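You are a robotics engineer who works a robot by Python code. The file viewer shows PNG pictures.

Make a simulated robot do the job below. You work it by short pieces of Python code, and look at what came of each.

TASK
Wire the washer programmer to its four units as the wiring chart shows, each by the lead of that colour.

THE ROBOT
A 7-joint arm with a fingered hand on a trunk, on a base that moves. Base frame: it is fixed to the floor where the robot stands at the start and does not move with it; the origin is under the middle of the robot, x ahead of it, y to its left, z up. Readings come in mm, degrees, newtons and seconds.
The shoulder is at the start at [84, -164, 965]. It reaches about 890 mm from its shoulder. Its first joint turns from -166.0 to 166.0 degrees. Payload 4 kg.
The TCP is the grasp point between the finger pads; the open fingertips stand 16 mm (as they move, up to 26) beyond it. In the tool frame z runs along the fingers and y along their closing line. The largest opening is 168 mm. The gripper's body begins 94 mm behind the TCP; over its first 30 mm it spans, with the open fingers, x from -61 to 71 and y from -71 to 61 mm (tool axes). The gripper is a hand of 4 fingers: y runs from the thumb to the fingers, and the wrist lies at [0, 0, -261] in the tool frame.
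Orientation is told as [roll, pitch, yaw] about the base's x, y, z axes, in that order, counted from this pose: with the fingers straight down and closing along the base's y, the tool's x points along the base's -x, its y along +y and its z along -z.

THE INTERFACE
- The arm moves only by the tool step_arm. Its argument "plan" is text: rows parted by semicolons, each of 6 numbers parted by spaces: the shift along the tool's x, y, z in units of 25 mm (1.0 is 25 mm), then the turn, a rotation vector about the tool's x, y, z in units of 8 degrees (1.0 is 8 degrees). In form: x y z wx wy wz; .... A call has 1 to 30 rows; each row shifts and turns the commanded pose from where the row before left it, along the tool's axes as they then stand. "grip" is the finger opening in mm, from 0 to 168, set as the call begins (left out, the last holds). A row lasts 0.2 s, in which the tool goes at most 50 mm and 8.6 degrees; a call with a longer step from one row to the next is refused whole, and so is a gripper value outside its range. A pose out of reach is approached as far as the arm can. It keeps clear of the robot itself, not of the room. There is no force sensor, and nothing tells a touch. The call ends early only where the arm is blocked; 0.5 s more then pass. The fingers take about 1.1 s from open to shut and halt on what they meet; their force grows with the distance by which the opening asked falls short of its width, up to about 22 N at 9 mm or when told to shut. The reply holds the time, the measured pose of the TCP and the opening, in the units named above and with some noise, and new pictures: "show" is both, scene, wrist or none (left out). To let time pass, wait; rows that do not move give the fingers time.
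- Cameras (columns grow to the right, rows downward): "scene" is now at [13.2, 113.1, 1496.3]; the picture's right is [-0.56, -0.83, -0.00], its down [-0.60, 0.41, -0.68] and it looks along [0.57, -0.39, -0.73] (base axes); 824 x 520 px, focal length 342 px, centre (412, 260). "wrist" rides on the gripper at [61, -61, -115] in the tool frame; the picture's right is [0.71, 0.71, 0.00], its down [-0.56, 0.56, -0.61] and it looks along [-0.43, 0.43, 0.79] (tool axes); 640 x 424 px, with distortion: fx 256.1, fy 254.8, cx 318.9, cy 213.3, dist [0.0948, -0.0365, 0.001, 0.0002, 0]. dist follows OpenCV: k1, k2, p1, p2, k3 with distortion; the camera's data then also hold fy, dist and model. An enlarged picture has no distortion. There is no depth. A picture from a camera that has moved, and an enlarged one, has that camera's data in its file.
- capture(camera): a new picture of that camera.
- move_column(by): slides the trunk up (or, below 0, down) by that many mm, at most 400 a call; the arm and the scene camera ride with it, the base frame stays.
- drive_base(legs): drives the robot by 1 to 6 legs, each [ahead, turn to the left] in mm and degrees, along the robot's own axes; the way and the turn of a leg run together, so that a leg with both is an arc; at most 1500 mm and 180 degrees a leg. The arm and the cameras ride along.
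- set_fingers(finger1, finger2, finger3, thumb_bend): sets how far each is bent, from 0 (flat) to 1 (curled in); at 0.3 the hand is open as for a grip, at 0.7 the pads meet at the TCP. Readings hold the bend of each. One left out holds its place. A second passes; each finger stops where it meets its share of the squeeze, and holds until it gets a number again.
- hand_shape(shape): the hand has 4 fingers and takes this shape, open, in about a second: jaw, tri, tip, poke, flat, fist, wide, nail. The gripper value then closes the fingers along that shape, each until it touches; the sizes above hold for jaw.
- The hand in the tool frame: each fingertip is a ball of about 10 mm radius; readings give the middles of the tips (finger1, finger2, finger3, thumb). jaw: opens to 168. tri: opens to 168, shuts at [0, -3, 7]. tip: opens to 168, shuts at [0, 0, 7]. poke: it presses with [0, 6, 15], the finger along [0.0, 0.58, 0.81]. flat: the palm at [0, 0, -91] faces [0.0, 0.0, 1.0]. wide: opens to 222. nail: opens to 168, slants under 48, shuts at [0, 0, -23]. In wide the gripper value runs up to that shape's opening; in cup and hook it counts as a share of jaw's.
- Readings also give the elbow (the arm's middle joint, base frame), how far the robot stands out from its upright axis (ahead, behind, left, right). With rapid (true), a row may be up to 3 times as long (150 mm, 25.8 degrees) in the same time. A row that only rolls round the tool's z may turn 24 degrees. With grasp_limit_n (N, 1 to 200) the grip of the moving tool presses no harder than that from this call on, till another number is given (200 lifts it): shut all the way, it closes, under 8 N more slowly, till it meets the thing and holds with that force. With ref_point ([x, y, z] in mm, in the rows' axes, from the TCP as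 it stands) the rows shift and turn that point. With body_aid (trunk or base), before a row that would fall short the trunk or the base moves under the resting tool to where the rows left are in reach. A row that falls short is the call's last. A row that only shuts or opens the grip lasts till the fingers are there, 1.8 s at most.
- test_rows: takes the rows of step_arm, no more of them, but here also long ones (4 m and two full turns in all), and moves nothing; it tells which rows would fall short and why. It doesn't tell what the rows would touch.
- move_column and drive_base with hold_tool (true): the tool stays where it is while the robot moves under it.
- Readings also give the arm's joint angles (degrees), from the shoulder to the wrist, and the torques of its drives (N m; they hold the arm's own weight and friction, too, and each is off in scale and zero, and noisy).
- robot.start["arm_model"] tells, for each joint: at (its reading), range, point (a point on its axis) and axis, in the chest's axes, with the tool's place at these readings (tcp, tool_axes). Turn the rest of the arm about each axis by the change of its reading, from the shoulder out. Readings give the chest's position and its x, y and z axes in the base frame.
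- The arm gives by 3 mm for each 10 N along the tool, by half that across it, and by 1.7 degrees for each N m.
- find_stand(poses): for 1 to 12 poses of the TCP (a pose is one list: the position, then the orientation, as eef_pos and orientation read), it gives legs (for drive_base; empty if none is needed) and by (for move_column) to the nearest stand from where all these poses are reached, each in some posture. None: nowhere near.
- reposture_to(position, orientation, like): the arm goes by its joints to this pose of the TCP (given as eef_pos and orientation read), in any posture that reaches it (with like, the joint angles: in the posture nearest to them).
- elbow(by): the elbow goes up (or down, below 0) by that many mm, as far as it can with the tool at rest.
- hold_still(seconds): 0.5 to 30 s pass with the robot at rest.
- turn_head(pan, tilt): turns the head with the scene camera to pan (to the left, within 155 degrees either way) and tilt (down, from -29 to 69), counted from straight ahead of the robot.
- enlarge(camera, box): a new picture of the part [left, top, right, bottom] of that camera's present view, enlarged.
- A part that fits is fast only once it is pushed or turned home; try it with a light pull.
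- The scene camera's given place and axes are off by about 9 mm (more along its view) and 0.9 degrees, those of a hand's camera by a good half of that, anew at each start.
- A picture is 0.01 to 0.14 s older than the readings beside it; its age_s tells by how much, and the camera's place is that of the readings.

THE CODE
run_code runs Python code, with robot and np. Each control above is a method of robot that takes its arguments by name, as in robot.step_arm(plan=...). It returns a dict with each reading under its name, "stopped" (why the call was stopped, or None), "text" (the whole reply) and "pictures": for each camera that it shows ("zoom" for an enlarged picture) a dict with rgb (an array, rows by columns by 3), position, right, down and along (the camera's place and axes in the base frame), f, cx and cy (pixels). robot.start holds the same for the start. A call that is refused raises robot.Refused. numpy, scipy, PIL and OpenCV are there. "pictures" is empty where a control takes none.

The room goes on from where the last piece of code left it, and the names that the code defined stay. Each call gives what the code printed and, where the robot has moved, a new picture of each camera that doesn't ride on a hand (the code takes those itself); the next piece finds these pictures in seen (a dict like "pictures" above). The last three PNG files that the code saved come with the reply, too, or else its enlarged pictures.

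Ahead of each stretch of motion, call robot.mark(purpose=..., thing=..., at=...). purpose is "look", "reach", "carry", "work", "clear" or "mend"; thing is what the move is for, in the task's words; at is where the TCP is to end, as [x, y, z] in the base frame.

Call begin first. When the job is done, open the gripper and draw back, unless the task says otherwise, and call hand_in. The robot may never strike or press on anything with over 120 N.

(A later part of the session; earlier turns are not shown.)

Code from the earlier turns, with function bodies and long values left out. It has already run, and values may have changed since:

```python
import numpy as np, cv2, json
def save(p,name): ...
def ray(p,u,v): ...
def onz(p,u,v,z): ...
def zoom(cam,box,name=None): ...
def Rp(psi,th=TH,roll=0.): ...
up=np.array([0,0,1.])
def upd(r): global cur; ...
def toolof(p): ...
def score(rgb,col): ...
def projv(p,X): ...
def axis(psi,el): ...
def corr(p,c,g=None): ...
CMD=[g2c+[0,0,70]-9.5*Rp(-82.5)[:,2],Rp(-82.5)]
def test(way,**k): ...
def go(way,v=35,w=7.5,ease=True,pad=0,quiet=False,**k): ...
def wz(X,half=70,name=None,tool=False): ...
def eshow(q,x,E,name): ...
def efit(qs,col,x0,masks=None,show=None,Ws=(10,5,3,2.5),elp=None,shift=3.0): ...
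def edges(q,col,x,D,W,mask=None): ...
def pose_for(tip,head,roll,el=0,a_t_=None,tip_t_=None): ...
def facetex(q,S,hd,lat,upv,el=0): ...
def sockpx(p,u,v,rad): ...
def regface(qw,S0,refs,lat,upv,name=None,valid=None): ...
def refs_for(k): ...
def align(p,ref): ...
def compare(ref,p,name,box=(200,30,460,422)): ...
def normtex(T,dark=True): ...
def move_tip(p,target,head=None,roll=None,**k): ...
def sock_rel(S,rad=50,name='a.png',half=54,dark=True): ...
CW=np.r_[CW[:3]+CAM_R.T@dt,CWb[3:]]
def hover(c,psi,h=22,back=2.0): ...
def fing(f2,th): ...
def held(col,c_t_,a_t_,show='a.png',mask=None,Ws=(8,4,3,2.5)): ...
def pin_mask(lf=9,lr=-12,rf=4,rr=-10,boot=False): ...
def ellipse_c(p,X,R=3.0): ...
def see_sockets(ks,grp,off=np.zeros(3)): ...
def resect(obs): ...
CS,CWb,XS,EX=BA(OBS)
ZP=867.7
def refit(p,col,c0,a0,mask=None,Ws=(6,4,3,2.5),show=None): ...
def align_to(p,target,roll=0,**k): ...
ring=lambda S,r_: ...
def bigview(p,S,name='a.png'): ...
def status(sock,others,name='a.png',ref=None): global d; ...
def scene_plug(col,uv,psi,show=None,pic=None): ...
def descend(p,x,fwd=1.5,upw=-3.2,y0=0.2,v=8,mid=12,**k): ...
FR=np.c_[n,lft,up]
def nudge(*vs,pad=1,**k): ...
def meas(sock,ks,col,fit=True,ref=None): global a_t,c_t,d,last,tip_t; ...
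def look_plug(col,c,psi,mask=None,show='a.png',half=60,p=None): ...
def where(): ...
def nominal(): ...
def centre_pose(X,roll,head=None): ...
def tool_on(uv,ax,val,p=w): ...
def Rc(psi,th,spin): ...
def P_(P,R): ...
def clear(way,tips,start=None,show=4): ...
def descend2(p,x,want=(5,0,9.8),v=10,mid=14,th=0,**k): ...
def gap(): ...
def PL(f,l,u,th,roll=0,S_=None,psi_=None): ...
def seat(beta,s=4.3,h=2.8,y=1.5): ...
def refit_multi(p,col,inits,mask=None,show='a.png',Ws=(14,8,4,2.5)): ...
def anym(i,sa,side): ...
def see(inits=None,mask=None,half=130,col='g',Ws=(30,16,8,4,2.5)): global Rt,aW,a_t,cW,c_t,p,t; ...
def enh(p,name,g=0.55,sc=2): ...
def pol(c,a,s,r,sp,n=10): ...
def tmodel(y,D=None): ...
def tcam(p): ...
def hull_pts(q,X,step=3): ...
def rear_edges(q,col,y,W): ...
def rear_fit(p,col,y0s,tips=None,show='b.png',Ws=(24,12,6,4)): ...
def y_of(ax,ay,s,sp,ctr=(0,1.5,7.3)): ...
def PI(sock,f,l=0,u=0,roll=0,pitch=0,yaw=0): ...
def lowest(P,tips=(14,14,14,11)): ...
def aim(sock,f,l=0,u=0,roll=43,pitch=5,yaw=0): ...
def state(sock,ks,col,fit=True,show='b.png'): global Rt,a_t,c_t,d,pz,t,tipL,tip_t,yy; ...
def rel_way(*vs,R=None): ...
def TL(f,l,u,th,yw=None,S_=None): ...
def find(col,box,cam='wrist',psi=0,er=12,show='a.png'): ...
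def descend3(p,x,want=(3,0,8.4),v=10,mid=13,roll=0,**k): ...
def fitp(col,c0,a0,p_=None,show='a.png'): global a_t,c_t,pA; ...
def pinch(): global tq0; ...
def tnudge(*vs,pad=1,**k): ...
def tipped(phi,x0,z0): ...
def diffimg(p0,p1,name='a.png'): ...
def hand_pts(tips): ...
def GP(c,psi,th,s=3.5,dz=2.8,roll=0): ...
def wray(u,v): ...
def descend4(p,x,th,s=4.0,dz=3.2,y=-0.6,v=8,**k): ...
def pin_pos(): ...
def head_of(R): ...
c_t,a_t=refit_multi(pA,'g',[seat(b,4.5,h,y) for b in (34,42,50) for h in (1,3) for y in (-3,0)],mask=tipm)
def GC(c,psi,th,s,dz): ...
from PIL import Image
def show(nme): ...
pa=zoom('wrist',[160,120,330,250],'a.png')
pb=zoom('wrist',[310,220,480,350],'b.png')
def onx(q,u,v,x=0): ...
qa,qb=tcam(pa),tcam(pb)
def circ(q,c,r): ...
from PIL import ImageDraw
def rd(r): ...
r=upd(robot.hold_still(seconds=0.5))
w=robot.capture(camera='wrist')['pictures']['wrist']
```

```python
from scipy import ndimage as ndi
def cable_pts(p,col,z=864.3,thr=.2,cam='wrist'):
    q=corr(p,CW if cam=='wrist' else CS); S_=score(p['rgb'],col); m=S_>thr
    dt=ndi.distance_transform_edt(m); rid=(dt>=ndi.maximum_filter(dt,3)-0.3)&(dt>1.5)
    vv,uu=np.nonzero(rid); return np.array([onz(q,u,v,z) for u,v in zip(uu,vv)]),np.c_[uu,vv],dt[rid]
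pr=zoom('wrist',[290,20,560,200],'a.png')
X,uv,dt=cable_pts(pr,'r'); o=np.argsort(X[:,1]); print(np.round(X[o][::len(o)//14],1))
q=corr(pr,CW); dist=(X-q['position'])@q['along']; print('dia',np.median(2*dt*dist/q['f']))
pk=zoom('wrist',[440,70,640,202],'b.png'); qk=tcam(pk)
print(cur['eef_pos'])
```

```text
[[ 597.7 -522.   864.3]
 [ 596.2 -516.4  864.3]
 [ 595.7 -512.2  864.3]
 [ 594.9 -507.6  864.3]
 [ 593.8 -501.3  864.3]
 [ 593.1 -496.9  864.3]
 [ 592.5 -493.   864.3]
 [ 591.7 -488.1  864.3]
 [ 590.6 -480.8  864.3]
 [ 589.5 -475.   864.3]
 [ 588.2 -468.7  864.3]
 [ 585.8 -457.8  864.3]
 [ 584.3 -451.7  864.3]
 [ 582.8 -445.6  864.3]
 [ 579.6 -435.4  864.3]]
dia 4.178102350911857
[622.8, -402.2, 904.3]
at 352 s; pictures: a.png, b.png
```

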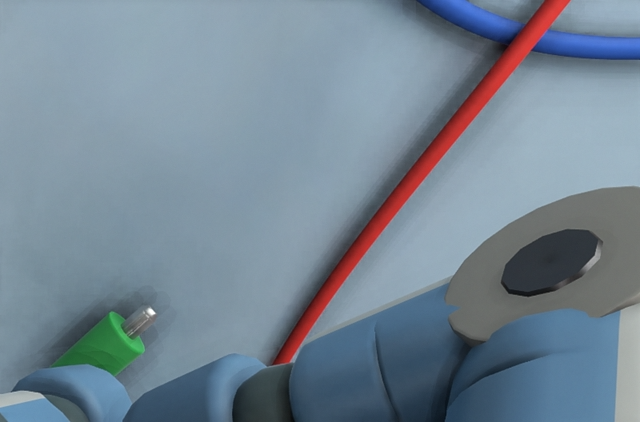

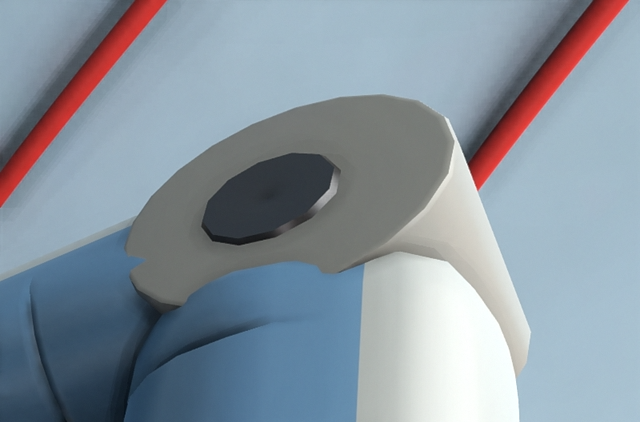

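```python
o,d_=ray(qk,270,197); print('knuckle',o+d_*(-14-o[1])/d_[1])
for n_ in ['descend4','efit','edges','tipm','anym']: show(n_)
```

```text
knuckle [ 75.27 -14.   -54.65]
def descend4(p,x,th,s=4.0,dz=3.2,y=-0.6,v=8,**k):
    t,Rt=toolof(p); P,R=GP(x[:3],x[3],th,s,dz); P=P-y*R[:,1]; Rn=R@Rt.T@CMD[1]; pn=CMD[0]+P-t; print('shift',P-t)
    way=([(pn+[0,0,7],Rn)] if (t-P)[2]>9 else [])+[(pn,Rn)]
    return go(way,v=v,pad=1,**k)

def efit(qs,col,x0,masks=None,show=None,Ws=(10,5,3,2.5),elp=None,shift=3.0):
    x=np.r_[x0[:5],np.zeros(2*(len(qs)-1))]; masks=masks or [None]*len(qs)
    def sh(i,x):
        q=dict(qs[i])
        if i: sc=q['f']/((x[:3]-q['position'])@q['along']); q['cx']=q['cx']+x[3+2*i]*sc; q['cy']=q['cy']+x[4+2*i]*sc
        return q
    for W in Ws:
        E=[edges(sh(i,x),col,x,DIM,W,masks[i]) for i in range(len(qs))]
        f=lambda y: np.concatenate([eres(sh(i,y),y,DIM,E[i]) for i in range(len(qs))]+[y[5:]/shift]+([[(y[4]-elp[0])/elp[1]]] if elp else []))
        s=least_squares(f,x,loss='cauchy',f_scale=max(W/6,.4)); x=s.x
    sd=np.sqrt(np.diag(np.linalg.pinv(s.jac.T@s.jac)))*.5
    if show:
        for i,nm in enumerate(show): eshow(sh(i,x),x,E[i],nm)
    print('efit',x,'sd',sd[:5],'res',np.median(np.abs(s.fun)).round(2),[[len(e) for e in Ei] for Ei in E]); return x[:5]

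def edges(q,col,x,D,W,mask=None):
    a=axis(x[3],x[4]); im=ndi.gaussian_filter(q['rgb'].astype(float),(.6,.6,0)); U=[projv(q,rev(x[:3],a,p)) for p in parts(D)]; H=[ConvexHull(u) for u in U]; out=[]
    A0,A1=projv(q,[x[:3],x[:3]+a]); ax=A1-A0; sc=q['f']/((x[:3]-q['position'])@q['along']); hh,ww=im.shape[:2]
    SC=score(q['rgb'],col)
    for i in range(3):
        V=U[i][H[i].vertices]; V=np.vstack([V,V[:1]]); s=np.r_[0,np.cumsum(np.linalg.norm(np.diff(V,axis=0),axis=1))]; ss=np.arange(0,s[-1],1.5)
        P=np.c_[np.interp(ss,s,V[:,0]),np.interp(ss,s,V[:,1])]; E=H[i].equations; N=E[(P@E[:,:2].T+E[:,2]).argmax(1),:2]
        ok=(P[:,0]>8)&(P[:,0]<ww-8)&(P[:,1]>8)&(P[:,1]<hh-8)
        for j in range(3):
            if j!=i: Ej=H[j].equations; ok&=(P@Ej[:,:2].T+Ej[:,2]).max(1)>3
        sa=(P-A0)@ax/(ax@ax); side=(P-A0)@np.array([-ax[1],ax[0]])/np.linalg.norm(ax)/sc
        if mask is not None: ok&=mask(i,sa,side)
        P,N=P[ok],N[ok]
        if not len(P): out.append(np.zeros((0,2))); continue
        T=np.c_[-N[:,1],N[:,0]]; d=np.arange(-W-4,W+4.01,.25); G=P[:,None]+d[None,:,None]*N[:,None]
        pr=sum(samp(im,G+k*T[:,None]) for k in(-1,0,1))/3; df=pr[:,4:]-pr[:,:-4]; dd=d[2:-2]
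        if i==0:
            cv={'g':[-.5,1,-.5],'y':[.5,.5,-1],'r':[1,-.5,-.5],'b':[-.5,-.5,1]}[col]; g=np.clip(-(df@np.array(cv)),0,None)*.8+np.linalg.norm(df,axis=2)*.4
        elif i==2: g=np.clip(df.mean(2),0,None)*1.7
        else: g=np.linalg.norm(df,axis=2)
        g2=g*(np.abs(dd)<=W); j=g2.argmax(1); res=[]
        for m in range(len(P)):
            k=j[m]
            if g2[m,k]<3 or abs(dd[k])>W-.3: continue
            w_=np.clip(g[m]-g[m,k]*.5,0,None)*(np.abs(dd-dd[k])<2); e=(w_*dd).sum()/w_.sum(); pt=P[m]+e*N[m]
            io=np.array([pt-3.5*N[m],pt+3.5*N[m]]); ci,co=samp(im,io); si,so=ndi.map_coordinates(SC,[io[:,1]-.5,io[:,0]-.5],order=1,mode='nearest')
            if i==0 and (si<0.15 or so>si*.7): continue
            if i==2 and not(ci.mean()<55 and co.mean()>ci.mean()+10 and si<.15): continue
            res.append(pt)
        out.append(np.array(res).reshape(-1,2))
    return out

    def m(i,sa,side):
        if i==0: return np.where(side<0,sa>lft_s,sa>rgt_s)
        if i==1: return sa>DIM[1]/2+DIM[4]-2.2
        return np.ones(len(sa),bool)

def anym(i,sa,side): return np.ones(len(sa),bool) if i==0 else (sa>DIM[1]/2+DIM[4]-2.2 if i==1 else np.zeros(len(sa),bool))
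at 352 s; pictures: none, as the robot has not moved
```

```python
cg=np.array([621.05,-404.5,ZP]); hg=-97.8
r=upd(robot.set_fingers(finger2=0.645,thumb_bend=0.645)); rd(r)
way=[GP(cg,hg,30,3.0,3+13)]
test(way)
r=go(way,v=10,w=6,pad=1); rd(r)
p,x=look_plug('g',cg,hg,half=50)
w=robot.capture(camera='wrist')['pictures']['wrist']; save(w,'w.png')
```

```text
353.5 fingers [0.73, 0.78, 0.73, 0.64] [[20.8, 0.0, -25.0], [0.5, 6.3, -20.7], [-20.7, -0.3, -25.3], [0.2, -21.9, 6.7]] 29.4
6 rows: every row is in reach
fingertips at the last pose, as now bent (base frame): [[623.0, -403.0, 925.0], [618.0, -387.0, 910.0], [628.0, -367.0, 904.0], [645.0, -405.0, 885.0]]
t 355.6 err [-0.03  0.26  2.24] [-0.08  0.19 -0.2 ] q [9.0, 16.1, 53.0, 66.9, 41.0, 42.8, 130.5] 
 bend [0.73, 0.71, 0.73, 0.64] tips [-0.4, 13.5, -1.3] [0.2, -21.9, 6.7] chest z 1091.1
355.6 fingers [0.73, 0.71, 0.73, 0.64] [[20.8, 0.0, -25.0], [-0.4, 13.5, -1.3], [-20.7, -0.3, -25.3], [0.2, -21.9, 6.7]] 29.6
efit [ 621.67 -402.27  869.45  -97.89    0.01] sd [0.03 0.01 0.06 0.03 0.03] res 0.17 [[350, 39, 68]]
 in tool [-8.32  0.28 22.01] axis [ 0.86 -0.    0.5 ] fwd 4.7 up -16.5
at 356 s; pictures: scene, a.png, w.png
```

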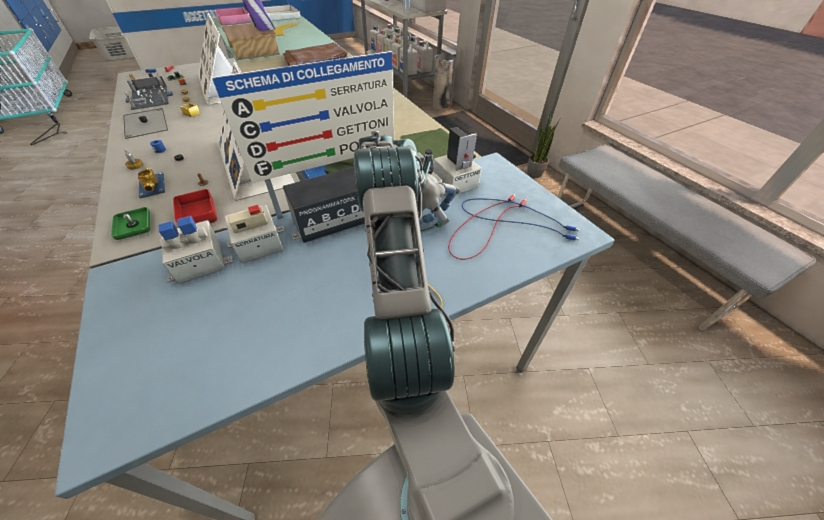

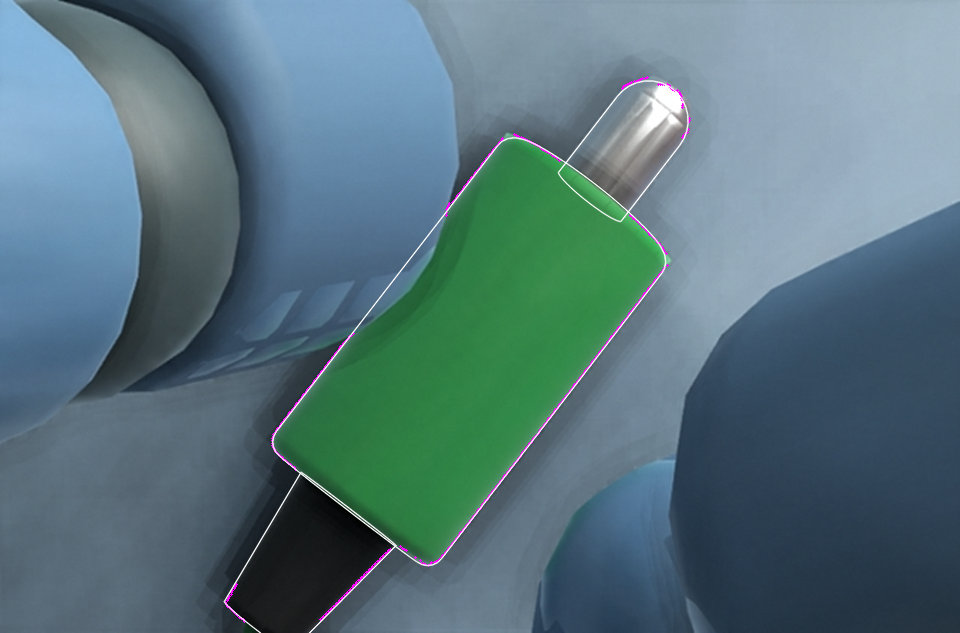

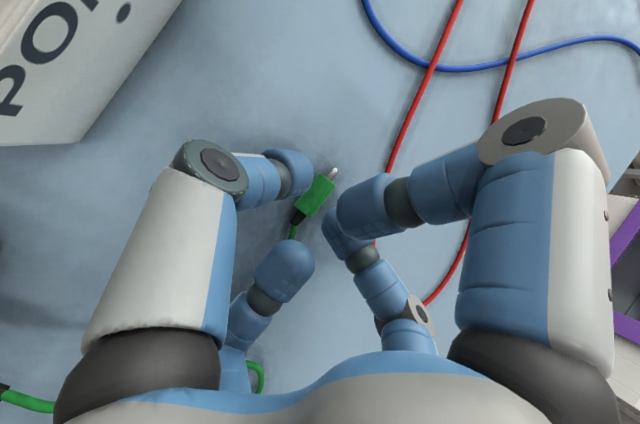

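```python
tq0=np.array(cur['joint torques'])
r=descend4(p,x,30,s=3.0,dz=3.3,y=-0.3,grasp_limit_n=5); rd(r); print('dq',np.array(r['joint torques'])-tq0)
p,x=look_plug('g',x[:3],x[3],half=50)
t,Rt=toolof(p); pc=t+Rt@[0,0,7]; print('pinch rel plug: along %.1f side %.1f up %.1f'%((pc-x[:3])@axis(x[3],0),(pc-x[:3])@np.cross(up,axis(x[3],0)),(pc-x[:3])[2]))
```

```text
shift [ -0.24   2.7  -13.85]
t 356.9 err [ 1.21 -0.54  1.79] [-0.22  0.25 -0.39] q [8.5, 16.5, 54.1, 67.8, 39.8, 41.3, 132.2] 
 bend [0.73, 0.67, 0.73, 0.64] tips [-0.3, 17.8, 2.7] [0.2, -21.9, 6.7] chest z 1091.1
356.9 fingers [0.73, 0.67, 0.73, 0.64] [[20.8, 0.0, -25.0], [-0.3, 17.8, 2.7], [-20.7, -0.3, -25.3], [0.2, -21.9, 6.7]] 29.6
dq [ 0.26  0.29 -0.63  0.29 -0.11 -0.03 -0.02]
efit [ 621.93 -403.22  868.44  -97.47    0.46] sd [0.02 0.01 0.04 0.1  0.23] res 0.13 [[430, 41, 69]]
 in tool [ 1.15  0.3  11.86] axis [ 0.87 -0.01  0.5 ] fwd 4.3 up -2.6
pinch rel plug: along -3.4 side 0.3 up 3.6
at 357 s; pictures: scene, a.png
```

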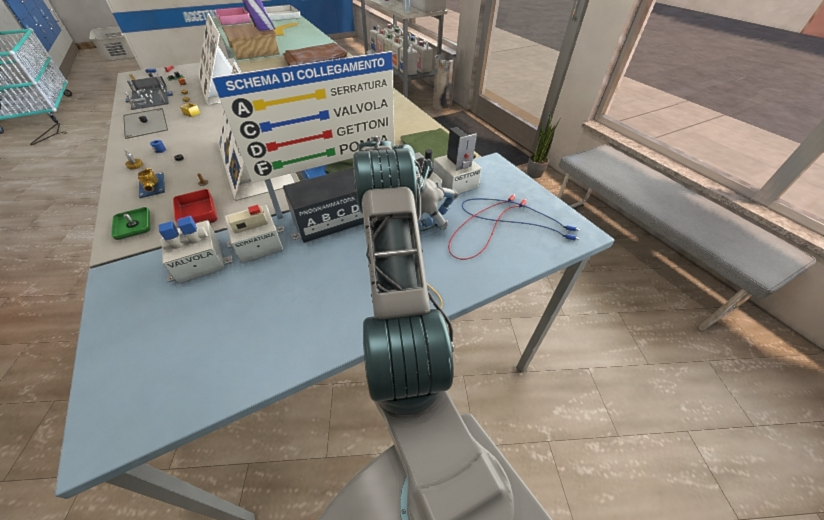

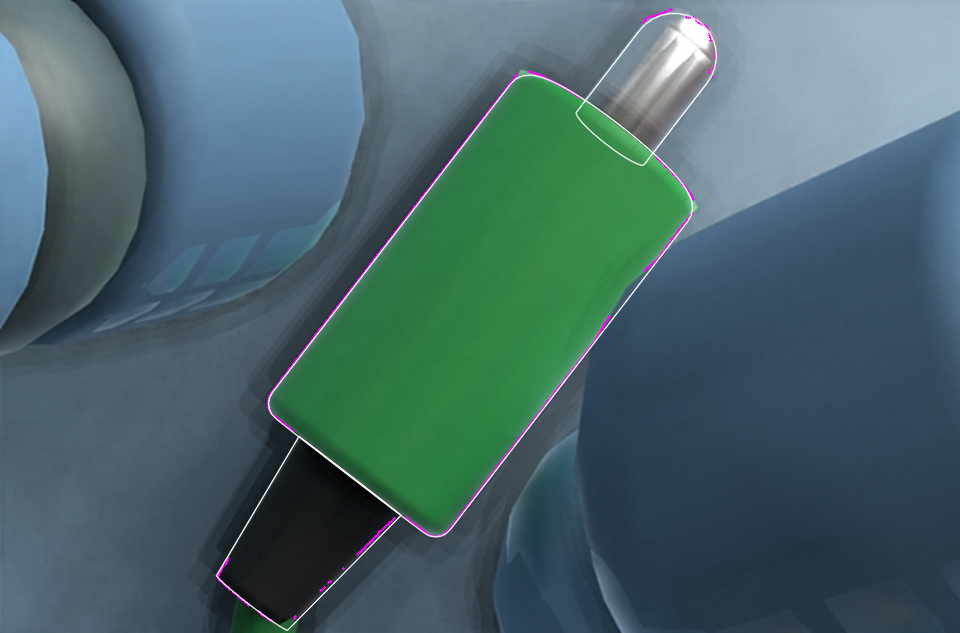

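```python
for i in range(4):
    r=upd(robot.hold_still(seconds=0.6)); rd(r)
    if r['fingertips'][1][1]>20.5 and r['fingertips'][1][2]>5.5: break
print('dq',np.array(r['joint torques'])-tq0, r['eef_pos'])
```

```text
357.5 fingers [0.73, 0.65, 0.73, 0.64] [[20.8, 0.0, -25.0], [0.2, 20.1, 5.5], [-20.7, -0.3, -25.3], [0.2, -21.9, 6.7]] 29.6
358.1 fingers [0.73, 0.64, 0.73, 0.64] [[20.8, 0.0, -25.0], [0.2, 22.2, 6.9], [-20.7, -0.3, -25.3], [0.2, -21.9, 6.7]] 29.6
dq [-0.02  0.24 -0.39  0.2  -0.05 -0.04 -0.02] [622.8, -396.0, 877.8]
at 358 s; pictures: scene
```

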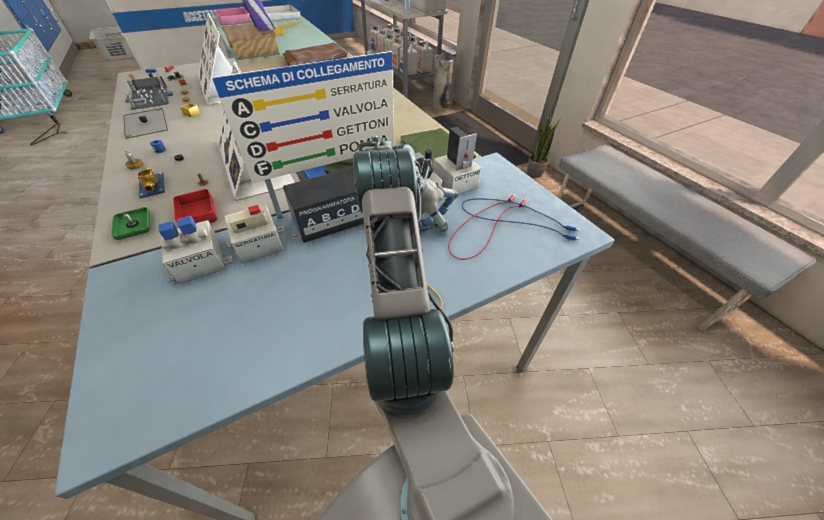

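```python
pinch()
fitp('g',[1.15,0.3,11.86],[0.87,0,0.5])
pr=zoom('wrist',[340,60,500,330],'b.png'); X,uv,dt=cable_pts(pr,'r',z=863.6); o=np.argsort(X[:,1]); print(np.round(X[o][::len(o)//20],1))
t,Rt=toolof(pr); print('pinch',t+Rt@[0,0,7])
```

```text
bend [0.73, 0.66, 0.73, 0.67] [-0.1 16.6  7.4] [  0.3 -15.3   6.4] dist 31.9 dq [ 0.23 -0.36  0.17  0.09 -0.01 -0.02  0.01] None
359.8 [0.1, 14.9, 5.6] [0.2, -13.3, 6.5] 28.2
efit [ 622.94 -403.17  868.37  -97.04    1.05] sd [0.04 0.01 0.07 0.15 0.31] res 0.4 [[252, 31, 63]]
 in tool [ 0.82 -0.63 12.06] axis [ 0.87 -0.01  0.49] fwd 4.2 up -3.0
 tip [20.24 -0.96 22.87]
 score 233 beta 29.1 s 3.2 h 4.0
[[ 538.6 -559.8  863.6]
 [ 536.6 -555.7  863.6]
 [ 534.2 -550.3  863.6]
 [ 531.6 -543.8  863.6]
 [ 528.6 -536.9  863.6]
 [ 526.5 -528.2  863.6]
 [ 593.4 -507.8  863.6]
 [ 591.9 -496.9  863.6]
 [ 590.6 -487.7  863.6]
 [ 589.  -478.1  863.6]
 [ 587.9 -472.2  863.6]
 [ 586.7 -465.9  863.6]
 [ 585.4 -459.6  863.6]
 [ 583.6 -453.5  863.6]
 [ 582.1 -447.6  863.6]
 [ 580.9 -442.   863.6]
 [ 559.2 -394.5  863.6]
 [ 471.2 -390.2  863.6]
 [ 472.1 -384.   863.6]
 [ 473.8 -377.6  863.6]
 [ 477.1 -372.   863.6]
 [ 481.5 -364.8  863.6]]
pinch [ 622.77 -399.87  872.34]
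at 360 s; pictures: scene, a.png, b.png
```

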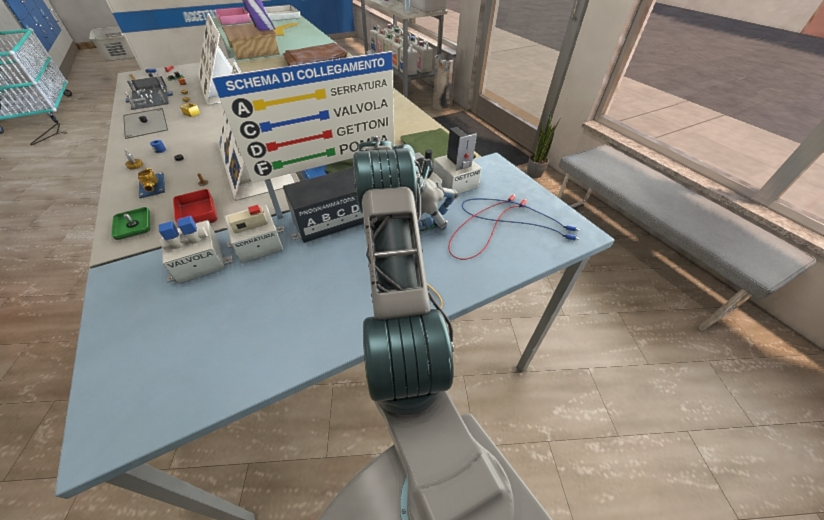

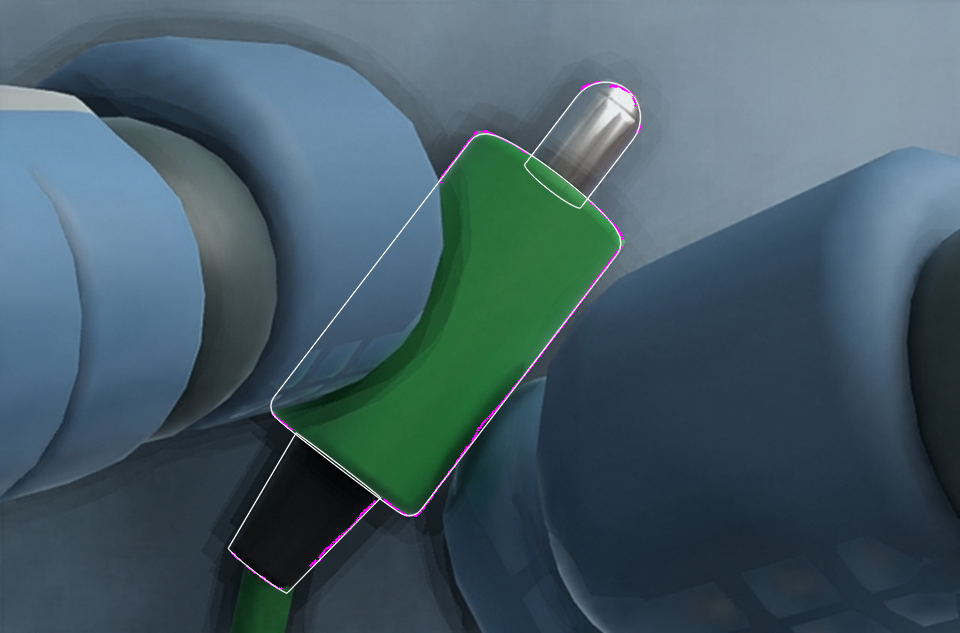

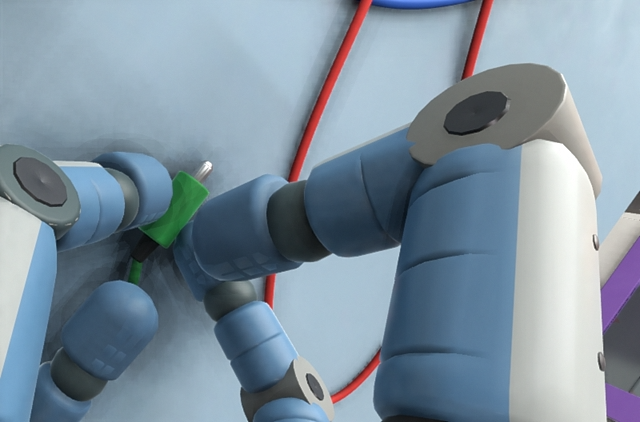

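```python
m=(X[:,0]>545)&(X[:,1]>-490)&(X[:,1]<-370); cf=np.polyfit(X[m,1],X[m,0],2); print(m.sum(),np.round(X[m][np.argsort(X[m,1])][-12:],1))
y0=-413; x0=np.polyval(cf,y0); hd=np.degrees(np.arctan2(-1,-np.polyval(np.polyder(cf),y0))); print(x0,y0,hd)
def cmd_for(Pcam,Rcam,p):
    t,Rt=toolof(p); return (CMD[0]+Pcam-t, Rcam@Rt.T@CMD[1])
psi=-90; pin_w=np.array([x0,y0,872.3+7.5])+3.0*axis(psi,0)
tgt=cmd_for(*P_(pin_w,Rp(psi,31)),pr)
way=[(CMD[0]+[0,0,7.5],CMD[1]),tgt]; test(way,v=9,w=3)
robot.mark(purpose='carry',thing='second green plug',at=[float(v) for v in tgt[0]])
r=go(way,v=9,w=3,pad=1); rd(r)
fitp('g',c_t,a_t)
pr=zoom('wrist',[230,60,430,330],'b.png')
```

```text
134 [[ 559.5 -394.9  863.6]
 [ 559.2 -394.5  863.6]
 [ 558.9 -394.1  863.6]
 [ 558.6 -393.7  863.6]
 [ 558.3 -393.3  863.6]
 [ 558.5 -392.7  863.6]
 [ 558.2 -392.3  863.6]
 [ 557.1 -391.8  863.6]
 [ 555.7 -390.8  863.6]
 [ 554.6 -390.2  863.6]
 [ 555.1 -390.   863.6]
 [ 554.3 -389.8  863.6]]
568.7542618003768 -413 -64.45584699132439
9 rows: every row is in reach
fingertips at the last pose, as now bent (base frame): [[568.0, -416.0, 918.0], [553.0, -414.0, 880.0], [568.0, -380.0, 897.0], [582.0, -415.0, 879.0]]
t 362.3 err [ 0.9  -0.13  1.88] [-0.1   0.27 -0.24] q [6.5, 26.2, 40.9, 90.6, 29.4, 27.6, 128.9] 
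 bend [0.73, 0.7, 0.73, 0.7] tips [0.1, 11.6, 5.3] [0.3, -5.8, 6.1] chest z 1091.1
362.3 fingers [0.73, 0.7, 0.73, 0.7] [[20.8, 0.0, -25.0], [0.1, 11.6, 5.3], [-20.7, -0.3, -25.3], [0.3, -5.8, 6.1]] 24.3
efit [ 570.87 -419.85  882.53  -95.83  -18.09] sd [0.3  0.05 0.6  0.34 0.76] res 0.42 [[22, 13, 34]]
 in tool [ 6.34 -3.32  7.17] axis [0.65 0.1  0.75] fwd 4.6 up 4.4
 tip [20.85 -1.16 23.87]
 score 46 beta 49.0 s 4.3 h -4.7
at 362 s; pictures: scene, a.png, b.png
```

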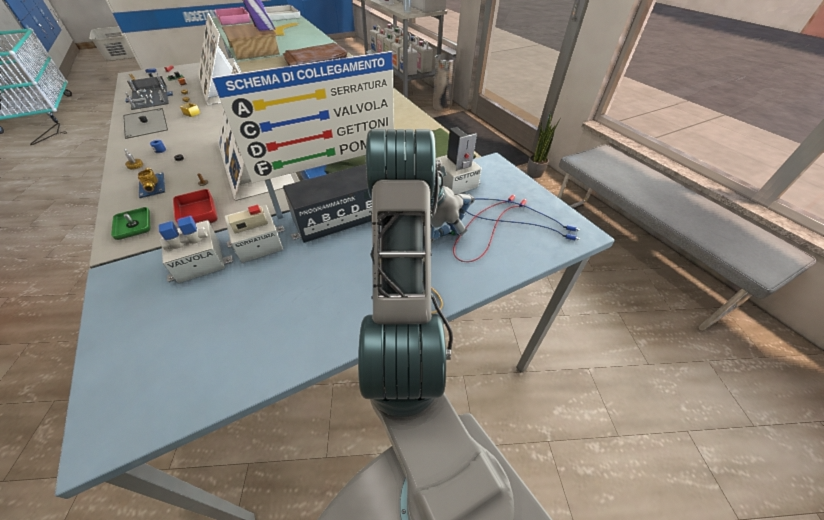

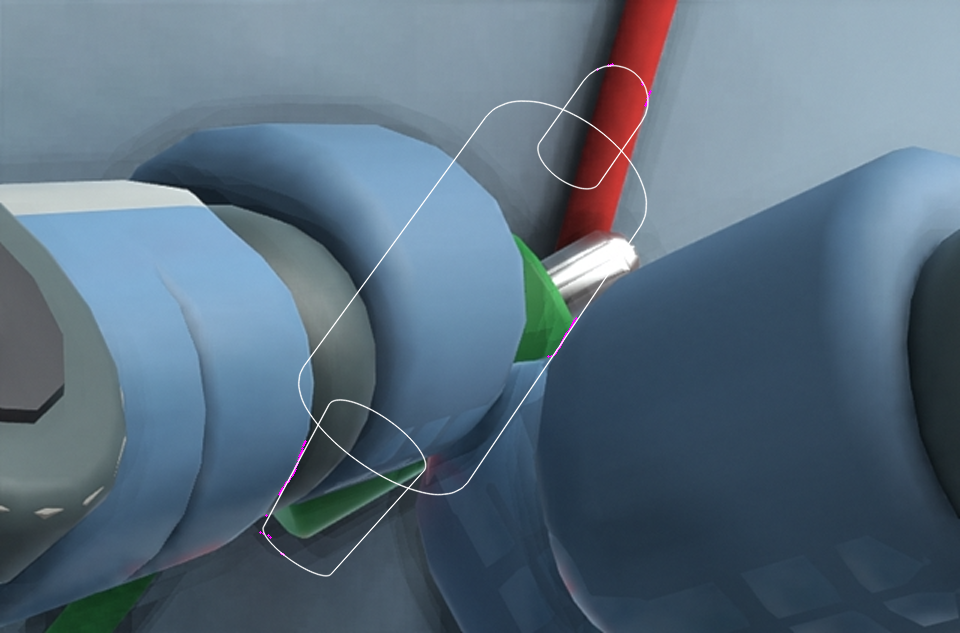

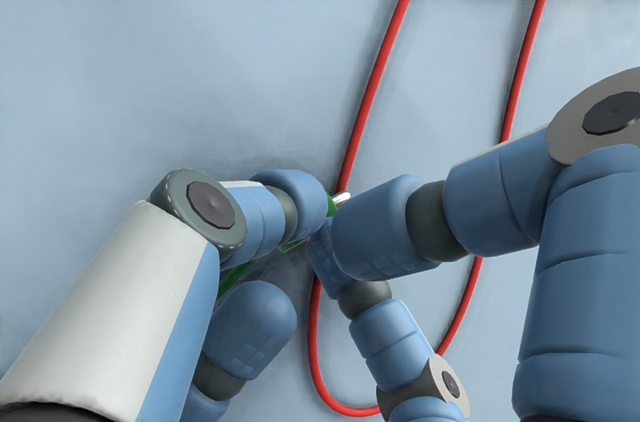

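```python
robot.mark(purpose='mend',thing='second green plug',at=[float(v) for v in CMD[0]+[0,0,14]])
r=nudge([0,0,8],[0,0,6],pad=0,grasp_limit_n=200)
r=upd(robot.set_fingers(finger1=0.648,finger2=0.655,thumb_bend=0.655)); rd(r)
w=robot.capture(camera='wrist')['pictures']['wrist']; save(w,'w.png')
c,h=find('g',[255,150,365,260],psi=-120,er=8)
```

```text
t 363.3 None err [0.48 0.22 2.78] tips [0.1, 11.6, 5.3] [-0.4, -3.9, 6.5] dq [ 0.36 -0.22  1.65  0.    0.07  0.05 -0.03]
364.5 fingers [0.78, 0.65, 0.73, 0.65] [[7.1, 0.0, -21.7], [-0.1, 19.2, 7.5], [-20.7, -0.3, -25.3], [-0.3, -19.9, 5.9]] 20.6
efit [ 573.1  -411.13  867.26 -114.42    0.  ] sd [0.08 0.02 0.19 0.07 0.01] res 0.17 [[131, 22, 50]]
on table [ 573.26 -411.1   867.7 ] heading -114.4 rel F [-152.34 -148.21  -33.2 ]
at 364 s; pictures: scene, w.png, a.png
```

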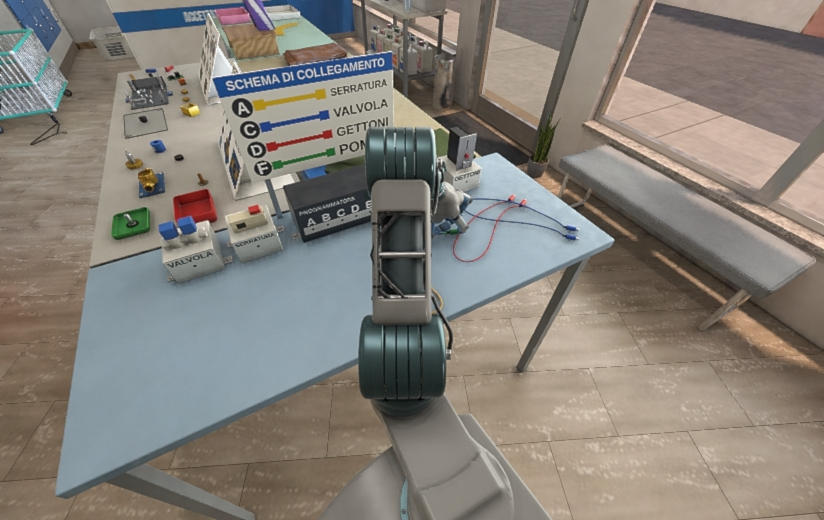

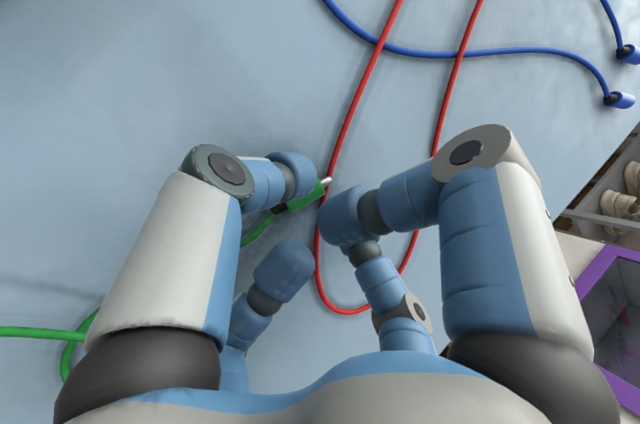

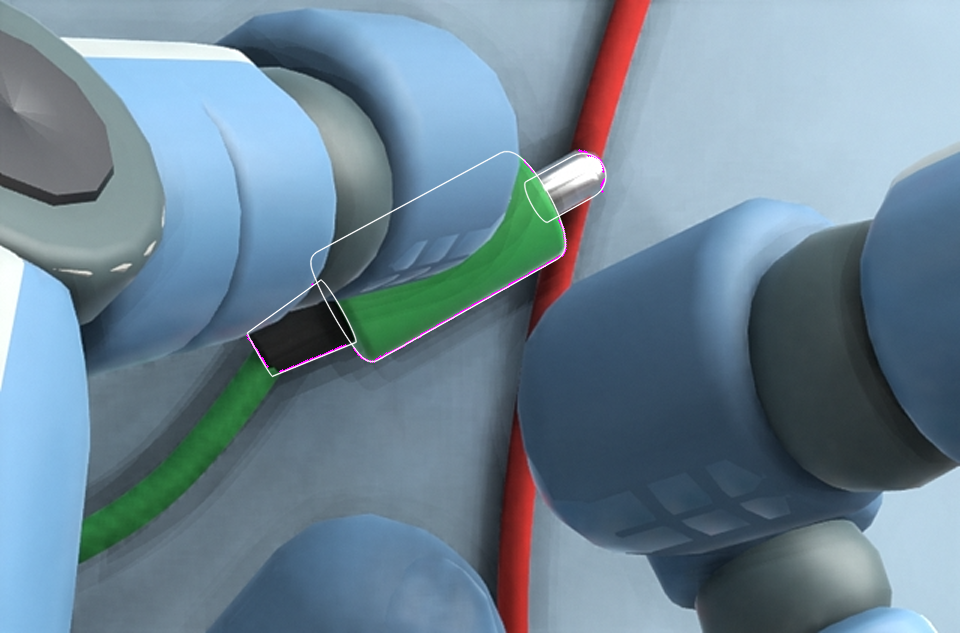

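```python
X,uv,dt=cable_pts(w:=zoom('wrist',[280,100,420,320]),'r',z=863.6); m=X[:,0]>535; o=np.argsort(X[m,1]); print(np.round(X[m][o][::max(1,m.sum()//10)],1))
def tip_pose(c,psi,th,r1=24.5,delta=2.5,gapz=0.,y=-0.9):
    """hand pose with finger1's ball on the plug's top, delta behind its front rim"""
    R=Rp(psi,th); ball=np.array(c)+(13.2-delta)*axis(psi,0)+[0,0,6.9+9.3+gapz]
    return ball-R@np.array([r1,y,7.0]),R
r=upd(robot.set_fingers(finger1=0.632)); rd(r)
tgt=cmd_for(*tip_pose([573.2,-411.1,868.2],-114.4,16,gapz=6),w)
test([tgt],v=6,w=3.5); r=go([tgt],v=6,w=3.5,pad=1); rd(r)
```

```text
[[ 582.8 -481.   863.6]
 [ 580.6 -473.5  863.6]
 [ 578.1 -465.2  863.6]
 [ 575.3 -457.6  863.6]
 [ 571.9 -448.1  863.6]
 [ 567.8 -437.7  863.6]
 [ 559.5 -423.1  863.6]
 [ 548.7 -398.9  863.6]
 [ 543.2 -393.7  863.6]
 [ 538.2 -386.7  863.6]
 [ 535.6 -383.1  863.6]]
365.8 fingers [0.74, 0.65, 0.73, 0.65] [[8.8, -0.5, -9.1], [-0.1, 19.2, 7.5], [-20.7, -0.3, -25.3], [-0.3, -19.9, 5.9]] 12.0
10 rows: every row is in reach
fingertips at the last pose, as now bent (base frame): [[575.0, -403.0, 903.0], [559.0, -392.0, 885.0], [589.0, -373.0, 911.0], [595.0, -408.0, 885.0]]
t 368.4 err [ 2.03 -0.05  1.33] [ 0.11  0.25 -0.33] q [12.4, 21.5, 49.4, 67.2, 29.9, 57.1, 145.0] 
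 bend [0.63, 0.65, 0.73, 0.65] tips [0.4, 20.1, 7.4] [-0.3, -19.9, 5.9] chest z 1091.1
368.4 fingers [0.63, 0.65, 0.73, 0.65] [[24.7, 0.2, 7.2], [0.4, 20.1, 7.4], [-20.7, -0.3, -25.3], [-0.3, -19.9, 5.9]] 16.3
at 368 s; pictures: scene, 1208_zoom.png
```

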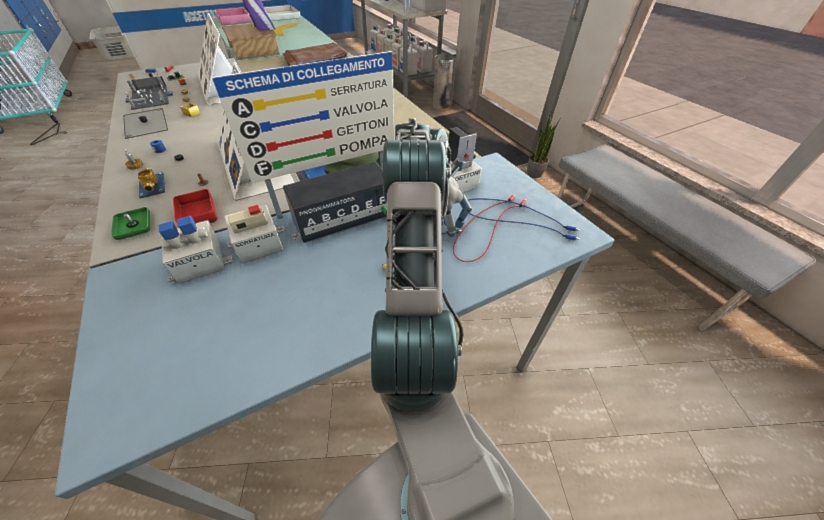

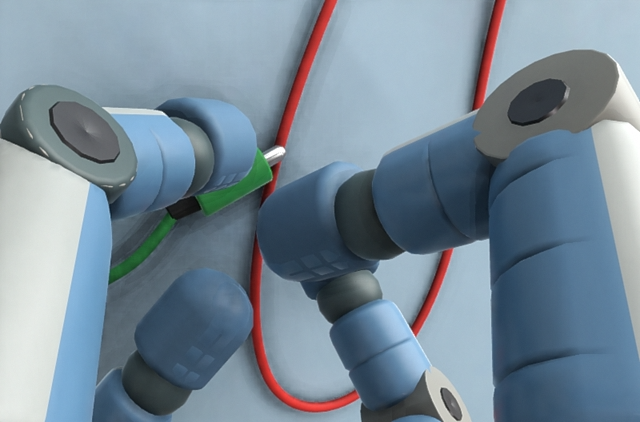

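```python
p,x=look_plug('g',np.array([573.2,-411.1,868]),-114.4,half=50)
t,Rt=toolof(p); a_=axis(x[3],0); l_=np.cross(up,a_); ball=t+Rt@np.array(cur['fingertips'][0])
print('ball rel plug: along %.1f side %.1f up %.1f'%((ball-x[:3])@a_,(ball-x[:3])@l_,(ball-x[:3])[2]))
q=tcam(p); im=Image.fromarray(p['rgb']); dr=ImageDraw.Draw(im)
for i in (0,1,3):
    uv=projv(q,circ(q,np.array(cur['fingertips'][i]),9.5)); dr.line([tuple(a) for a in uv],fill='yellow')
im.save('b.png')
```

```text
efit [ 572.27 -413.45  870.75 -114.04    0.01] sd [0.03 0.04 0.1  0.04 0.03] res 0.11 [[245, 20, 96]]
 in tool [ 9.31 -1.2  25.01] axis [ 0.96 -0.01  0.27] fwd 19.3 up -6.2
ball rel plug: along 9.9 side -1.5 up 21.3
at 368 s; pictures: a.png, b.png
```

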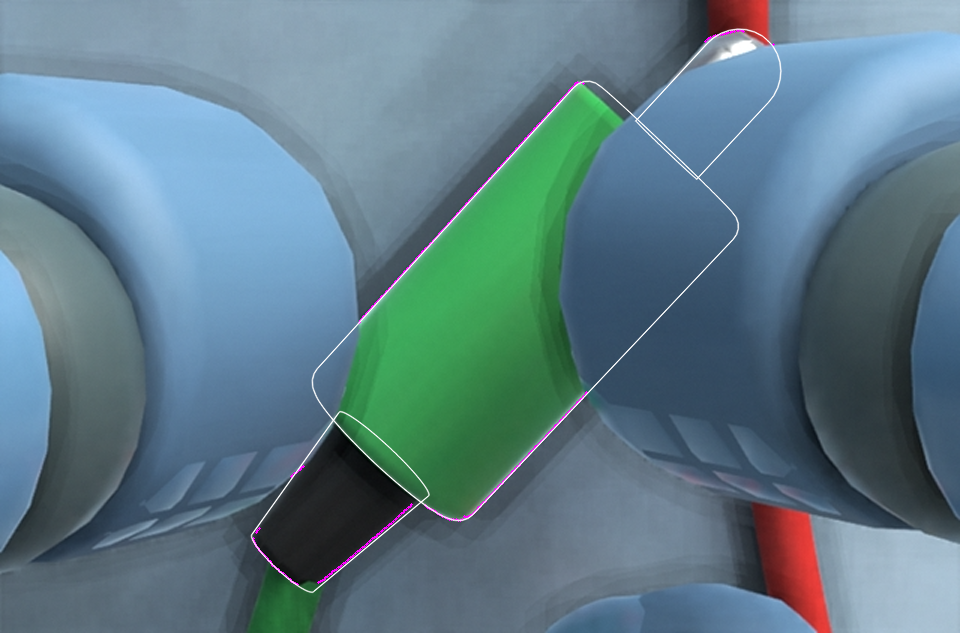

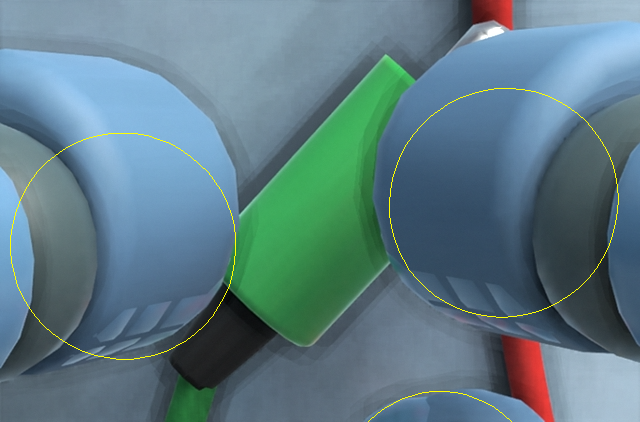

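```python
robot.mark(purpose='reach',thing='second green plug',at=[float(v) for v in CMD[0]-[0,0,9]])
tq0=np.array(cur['joint torques'])
def wn(v,pad=1,**k):
    """world nudge(s)"""
    vs=[v] if np.ndim(v)==1 else v
    return nudge(*[FR.T@np.array(u,float) for u in vs],pad=pad,**k)
def relp(col,c0,a0,show='a.png'):
    global t,Rt
    pA=wz([10,0,12],55,tool=True); fitp(col,c0,a0,p_=pA,show=show); t,Rt=toolof(pA); aw=Rt@a_t; cw=t+Rt@c_t
    print(' world c',cw,'elev %.1f'%np.degrees(np.arcsin(aw[2])),'hd %.1f'%np.degrees(np.arctan2(aw[1],aw[0])),'f1',cur['fingertips'][0],'ball z %.1f'%(t+Rt@np.array(cur['fingertips'][0]))[2])
r=wn([[0,0,-4.5],[0,0,-4.0]]+0*np.zeros((2,3)))
relp('g',[10.5,-0.2,19],[0.96,0,0.27])
```

```text
t 369.3 None err [ 1.55 -0.1   0.63] tips [0.4, 20.1, 7.4] [-0.3, -19.9, 5.9] dq [-0.35  0.5   0.65 -0.1   0.02 -0.13  0.  ]
efit [ 573.05 -412.93  871.08 -113.39    1.56] sd [0.03 0.03 0.1  0.11 0.28] res 0.07 [[271, 1, 82]]
 in tool [11.07 -1.61 17.18] axis [ 0.97 -0.02  0.25] fwd 15.0 up 0.6
 tip [32.6  -2.01 22.69]
 score 301 beta 14.4 s 13.2 h 7.1
 world c [ 573.05 -412.93  871.08] elev 1.6 hd -113.4 f1 [24.7, 0.2, 7.2] ball z 884.4
at 369 s; pictures: scene, a.png
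```

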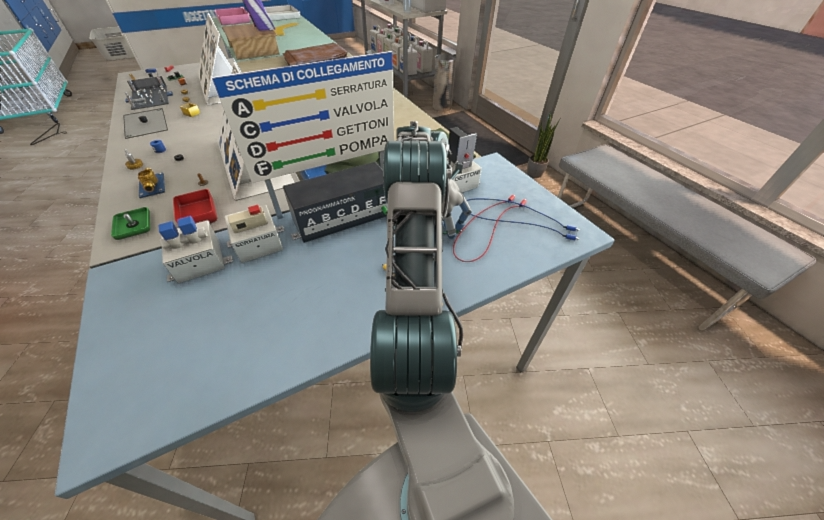

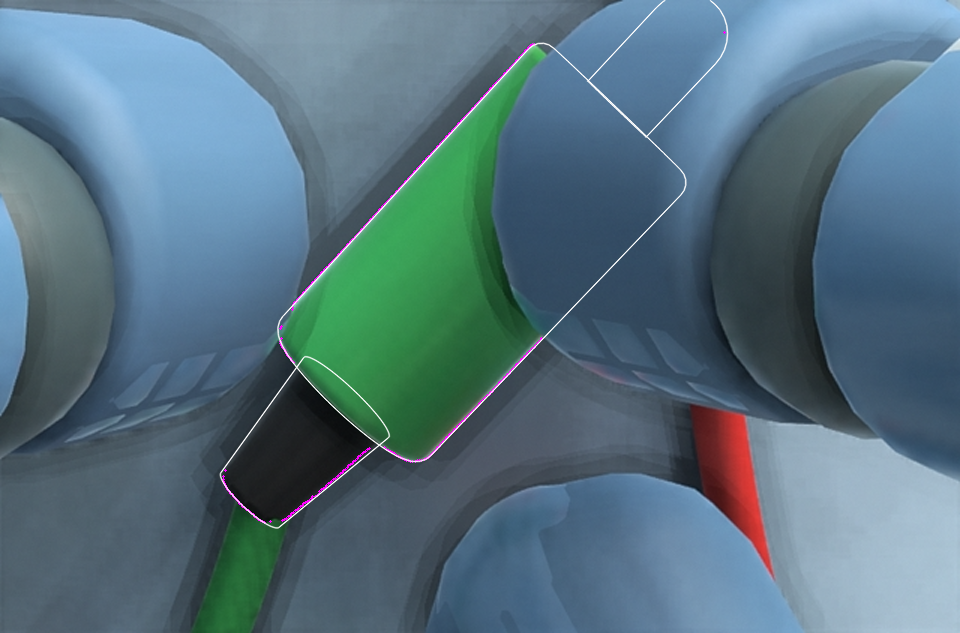

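```python
tq0=np.array(cur['joint torques'])
r=wn([0,0,-2.0]); print(r['fingertips'][0])
relp('g',c_t,a_t)
```

```text
t 370.2 None err [ 1.29 -0.53  2.73] tips [0.4, 20.1, 7.4] [-0.3, -19.9, 5.9] dq [ 0.67 -0.48  0.28  0.12  0.11  0.15 -0.05]
[24.7, 0.2, 7.2]
efit [ 572.62 -412.95  870.41 -113.45    1.62] sd [0.03 0.03 0.09 0.11 0.29] res 0.1 [[288, 8, 83]]
 in tool [11.7  -1.42 15.95] axis [ 0.97 -0.02  0.25] fwd 14.6 up 1.9
 tip [33.23 -1.85 21.46]
 score 315 beta 14.4 s 13.5 h 5.8
 world c [ 572.62 -412.95  870.41] elev 1.6 hd -113.5 f1 [24.7, 0.2, 7.2] ball z 882.4
at 370 s; pictures: scene, a.png
```

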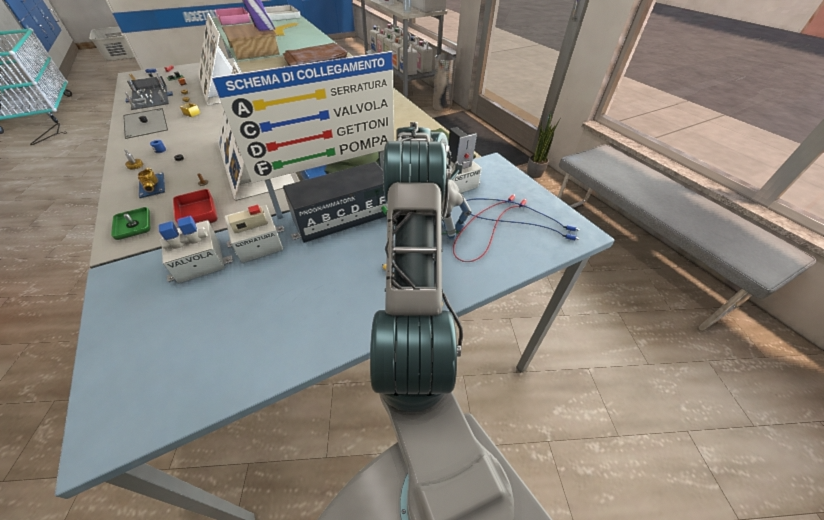

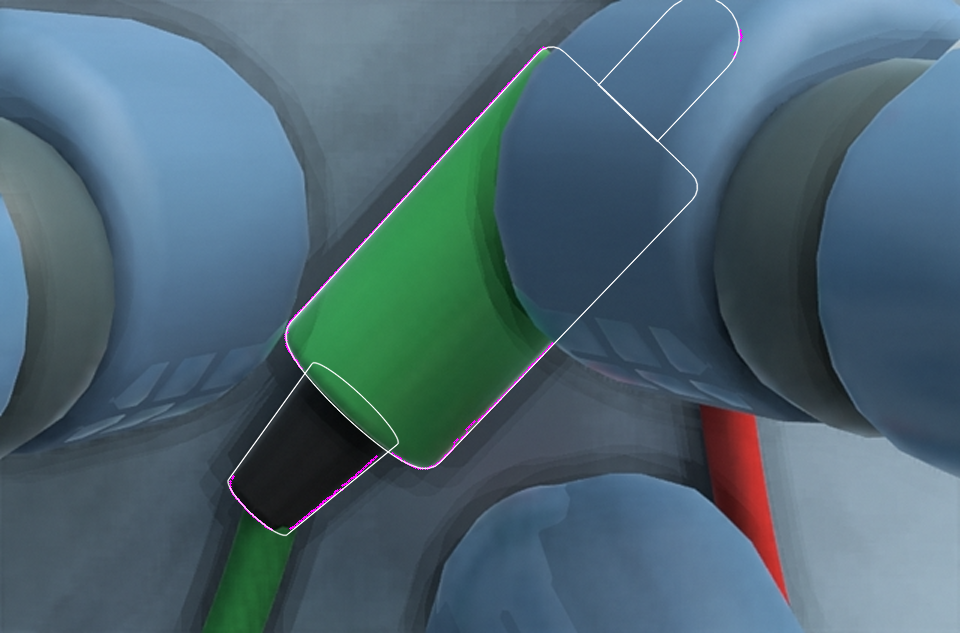

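```python
a_=axis(-113.6,0)
r=wn([-3*a_+[0,0,-0.5],-4.5*a_,-4.5*a_]); print(r['fingertips'][0])
relp('g',c_t,a_t)
w=zoom('wrist',[280,100,420,320],'b.png')
```

```text
t 371.5 None err [ 0.73 -1.08  2.83] tips [0.4, 20.1, 7.4] [-0.3, -19.9, 5.9] dq [ 0.06 -1.12  0.95  0.38 -0.16  0.43 -0.06]
[19.9, -0.3, 6.1]
efit [ 577.23 -400.31  870.06 -115.25   -1.57] sd [0.08 0.04 0.16 0.44 1.07] res 0.07 [[212, 30, 51]]
 in tool [ 9.41 -1.43 15.13] axis [0.95 0.01 0.3 ] fwd 12.4 up 0.9
 tip [30.6  -1.15 21.86]
 score 254 beta 17.6 s 11.4 h 4.9
 world c [ 577.23 -400.31  870.06] elev -1.6 hd -115.3 f1 [19.9, -0.3, 6.1] ball z 881.6
at 371 s; pictures: scene, a.png, b.png
```

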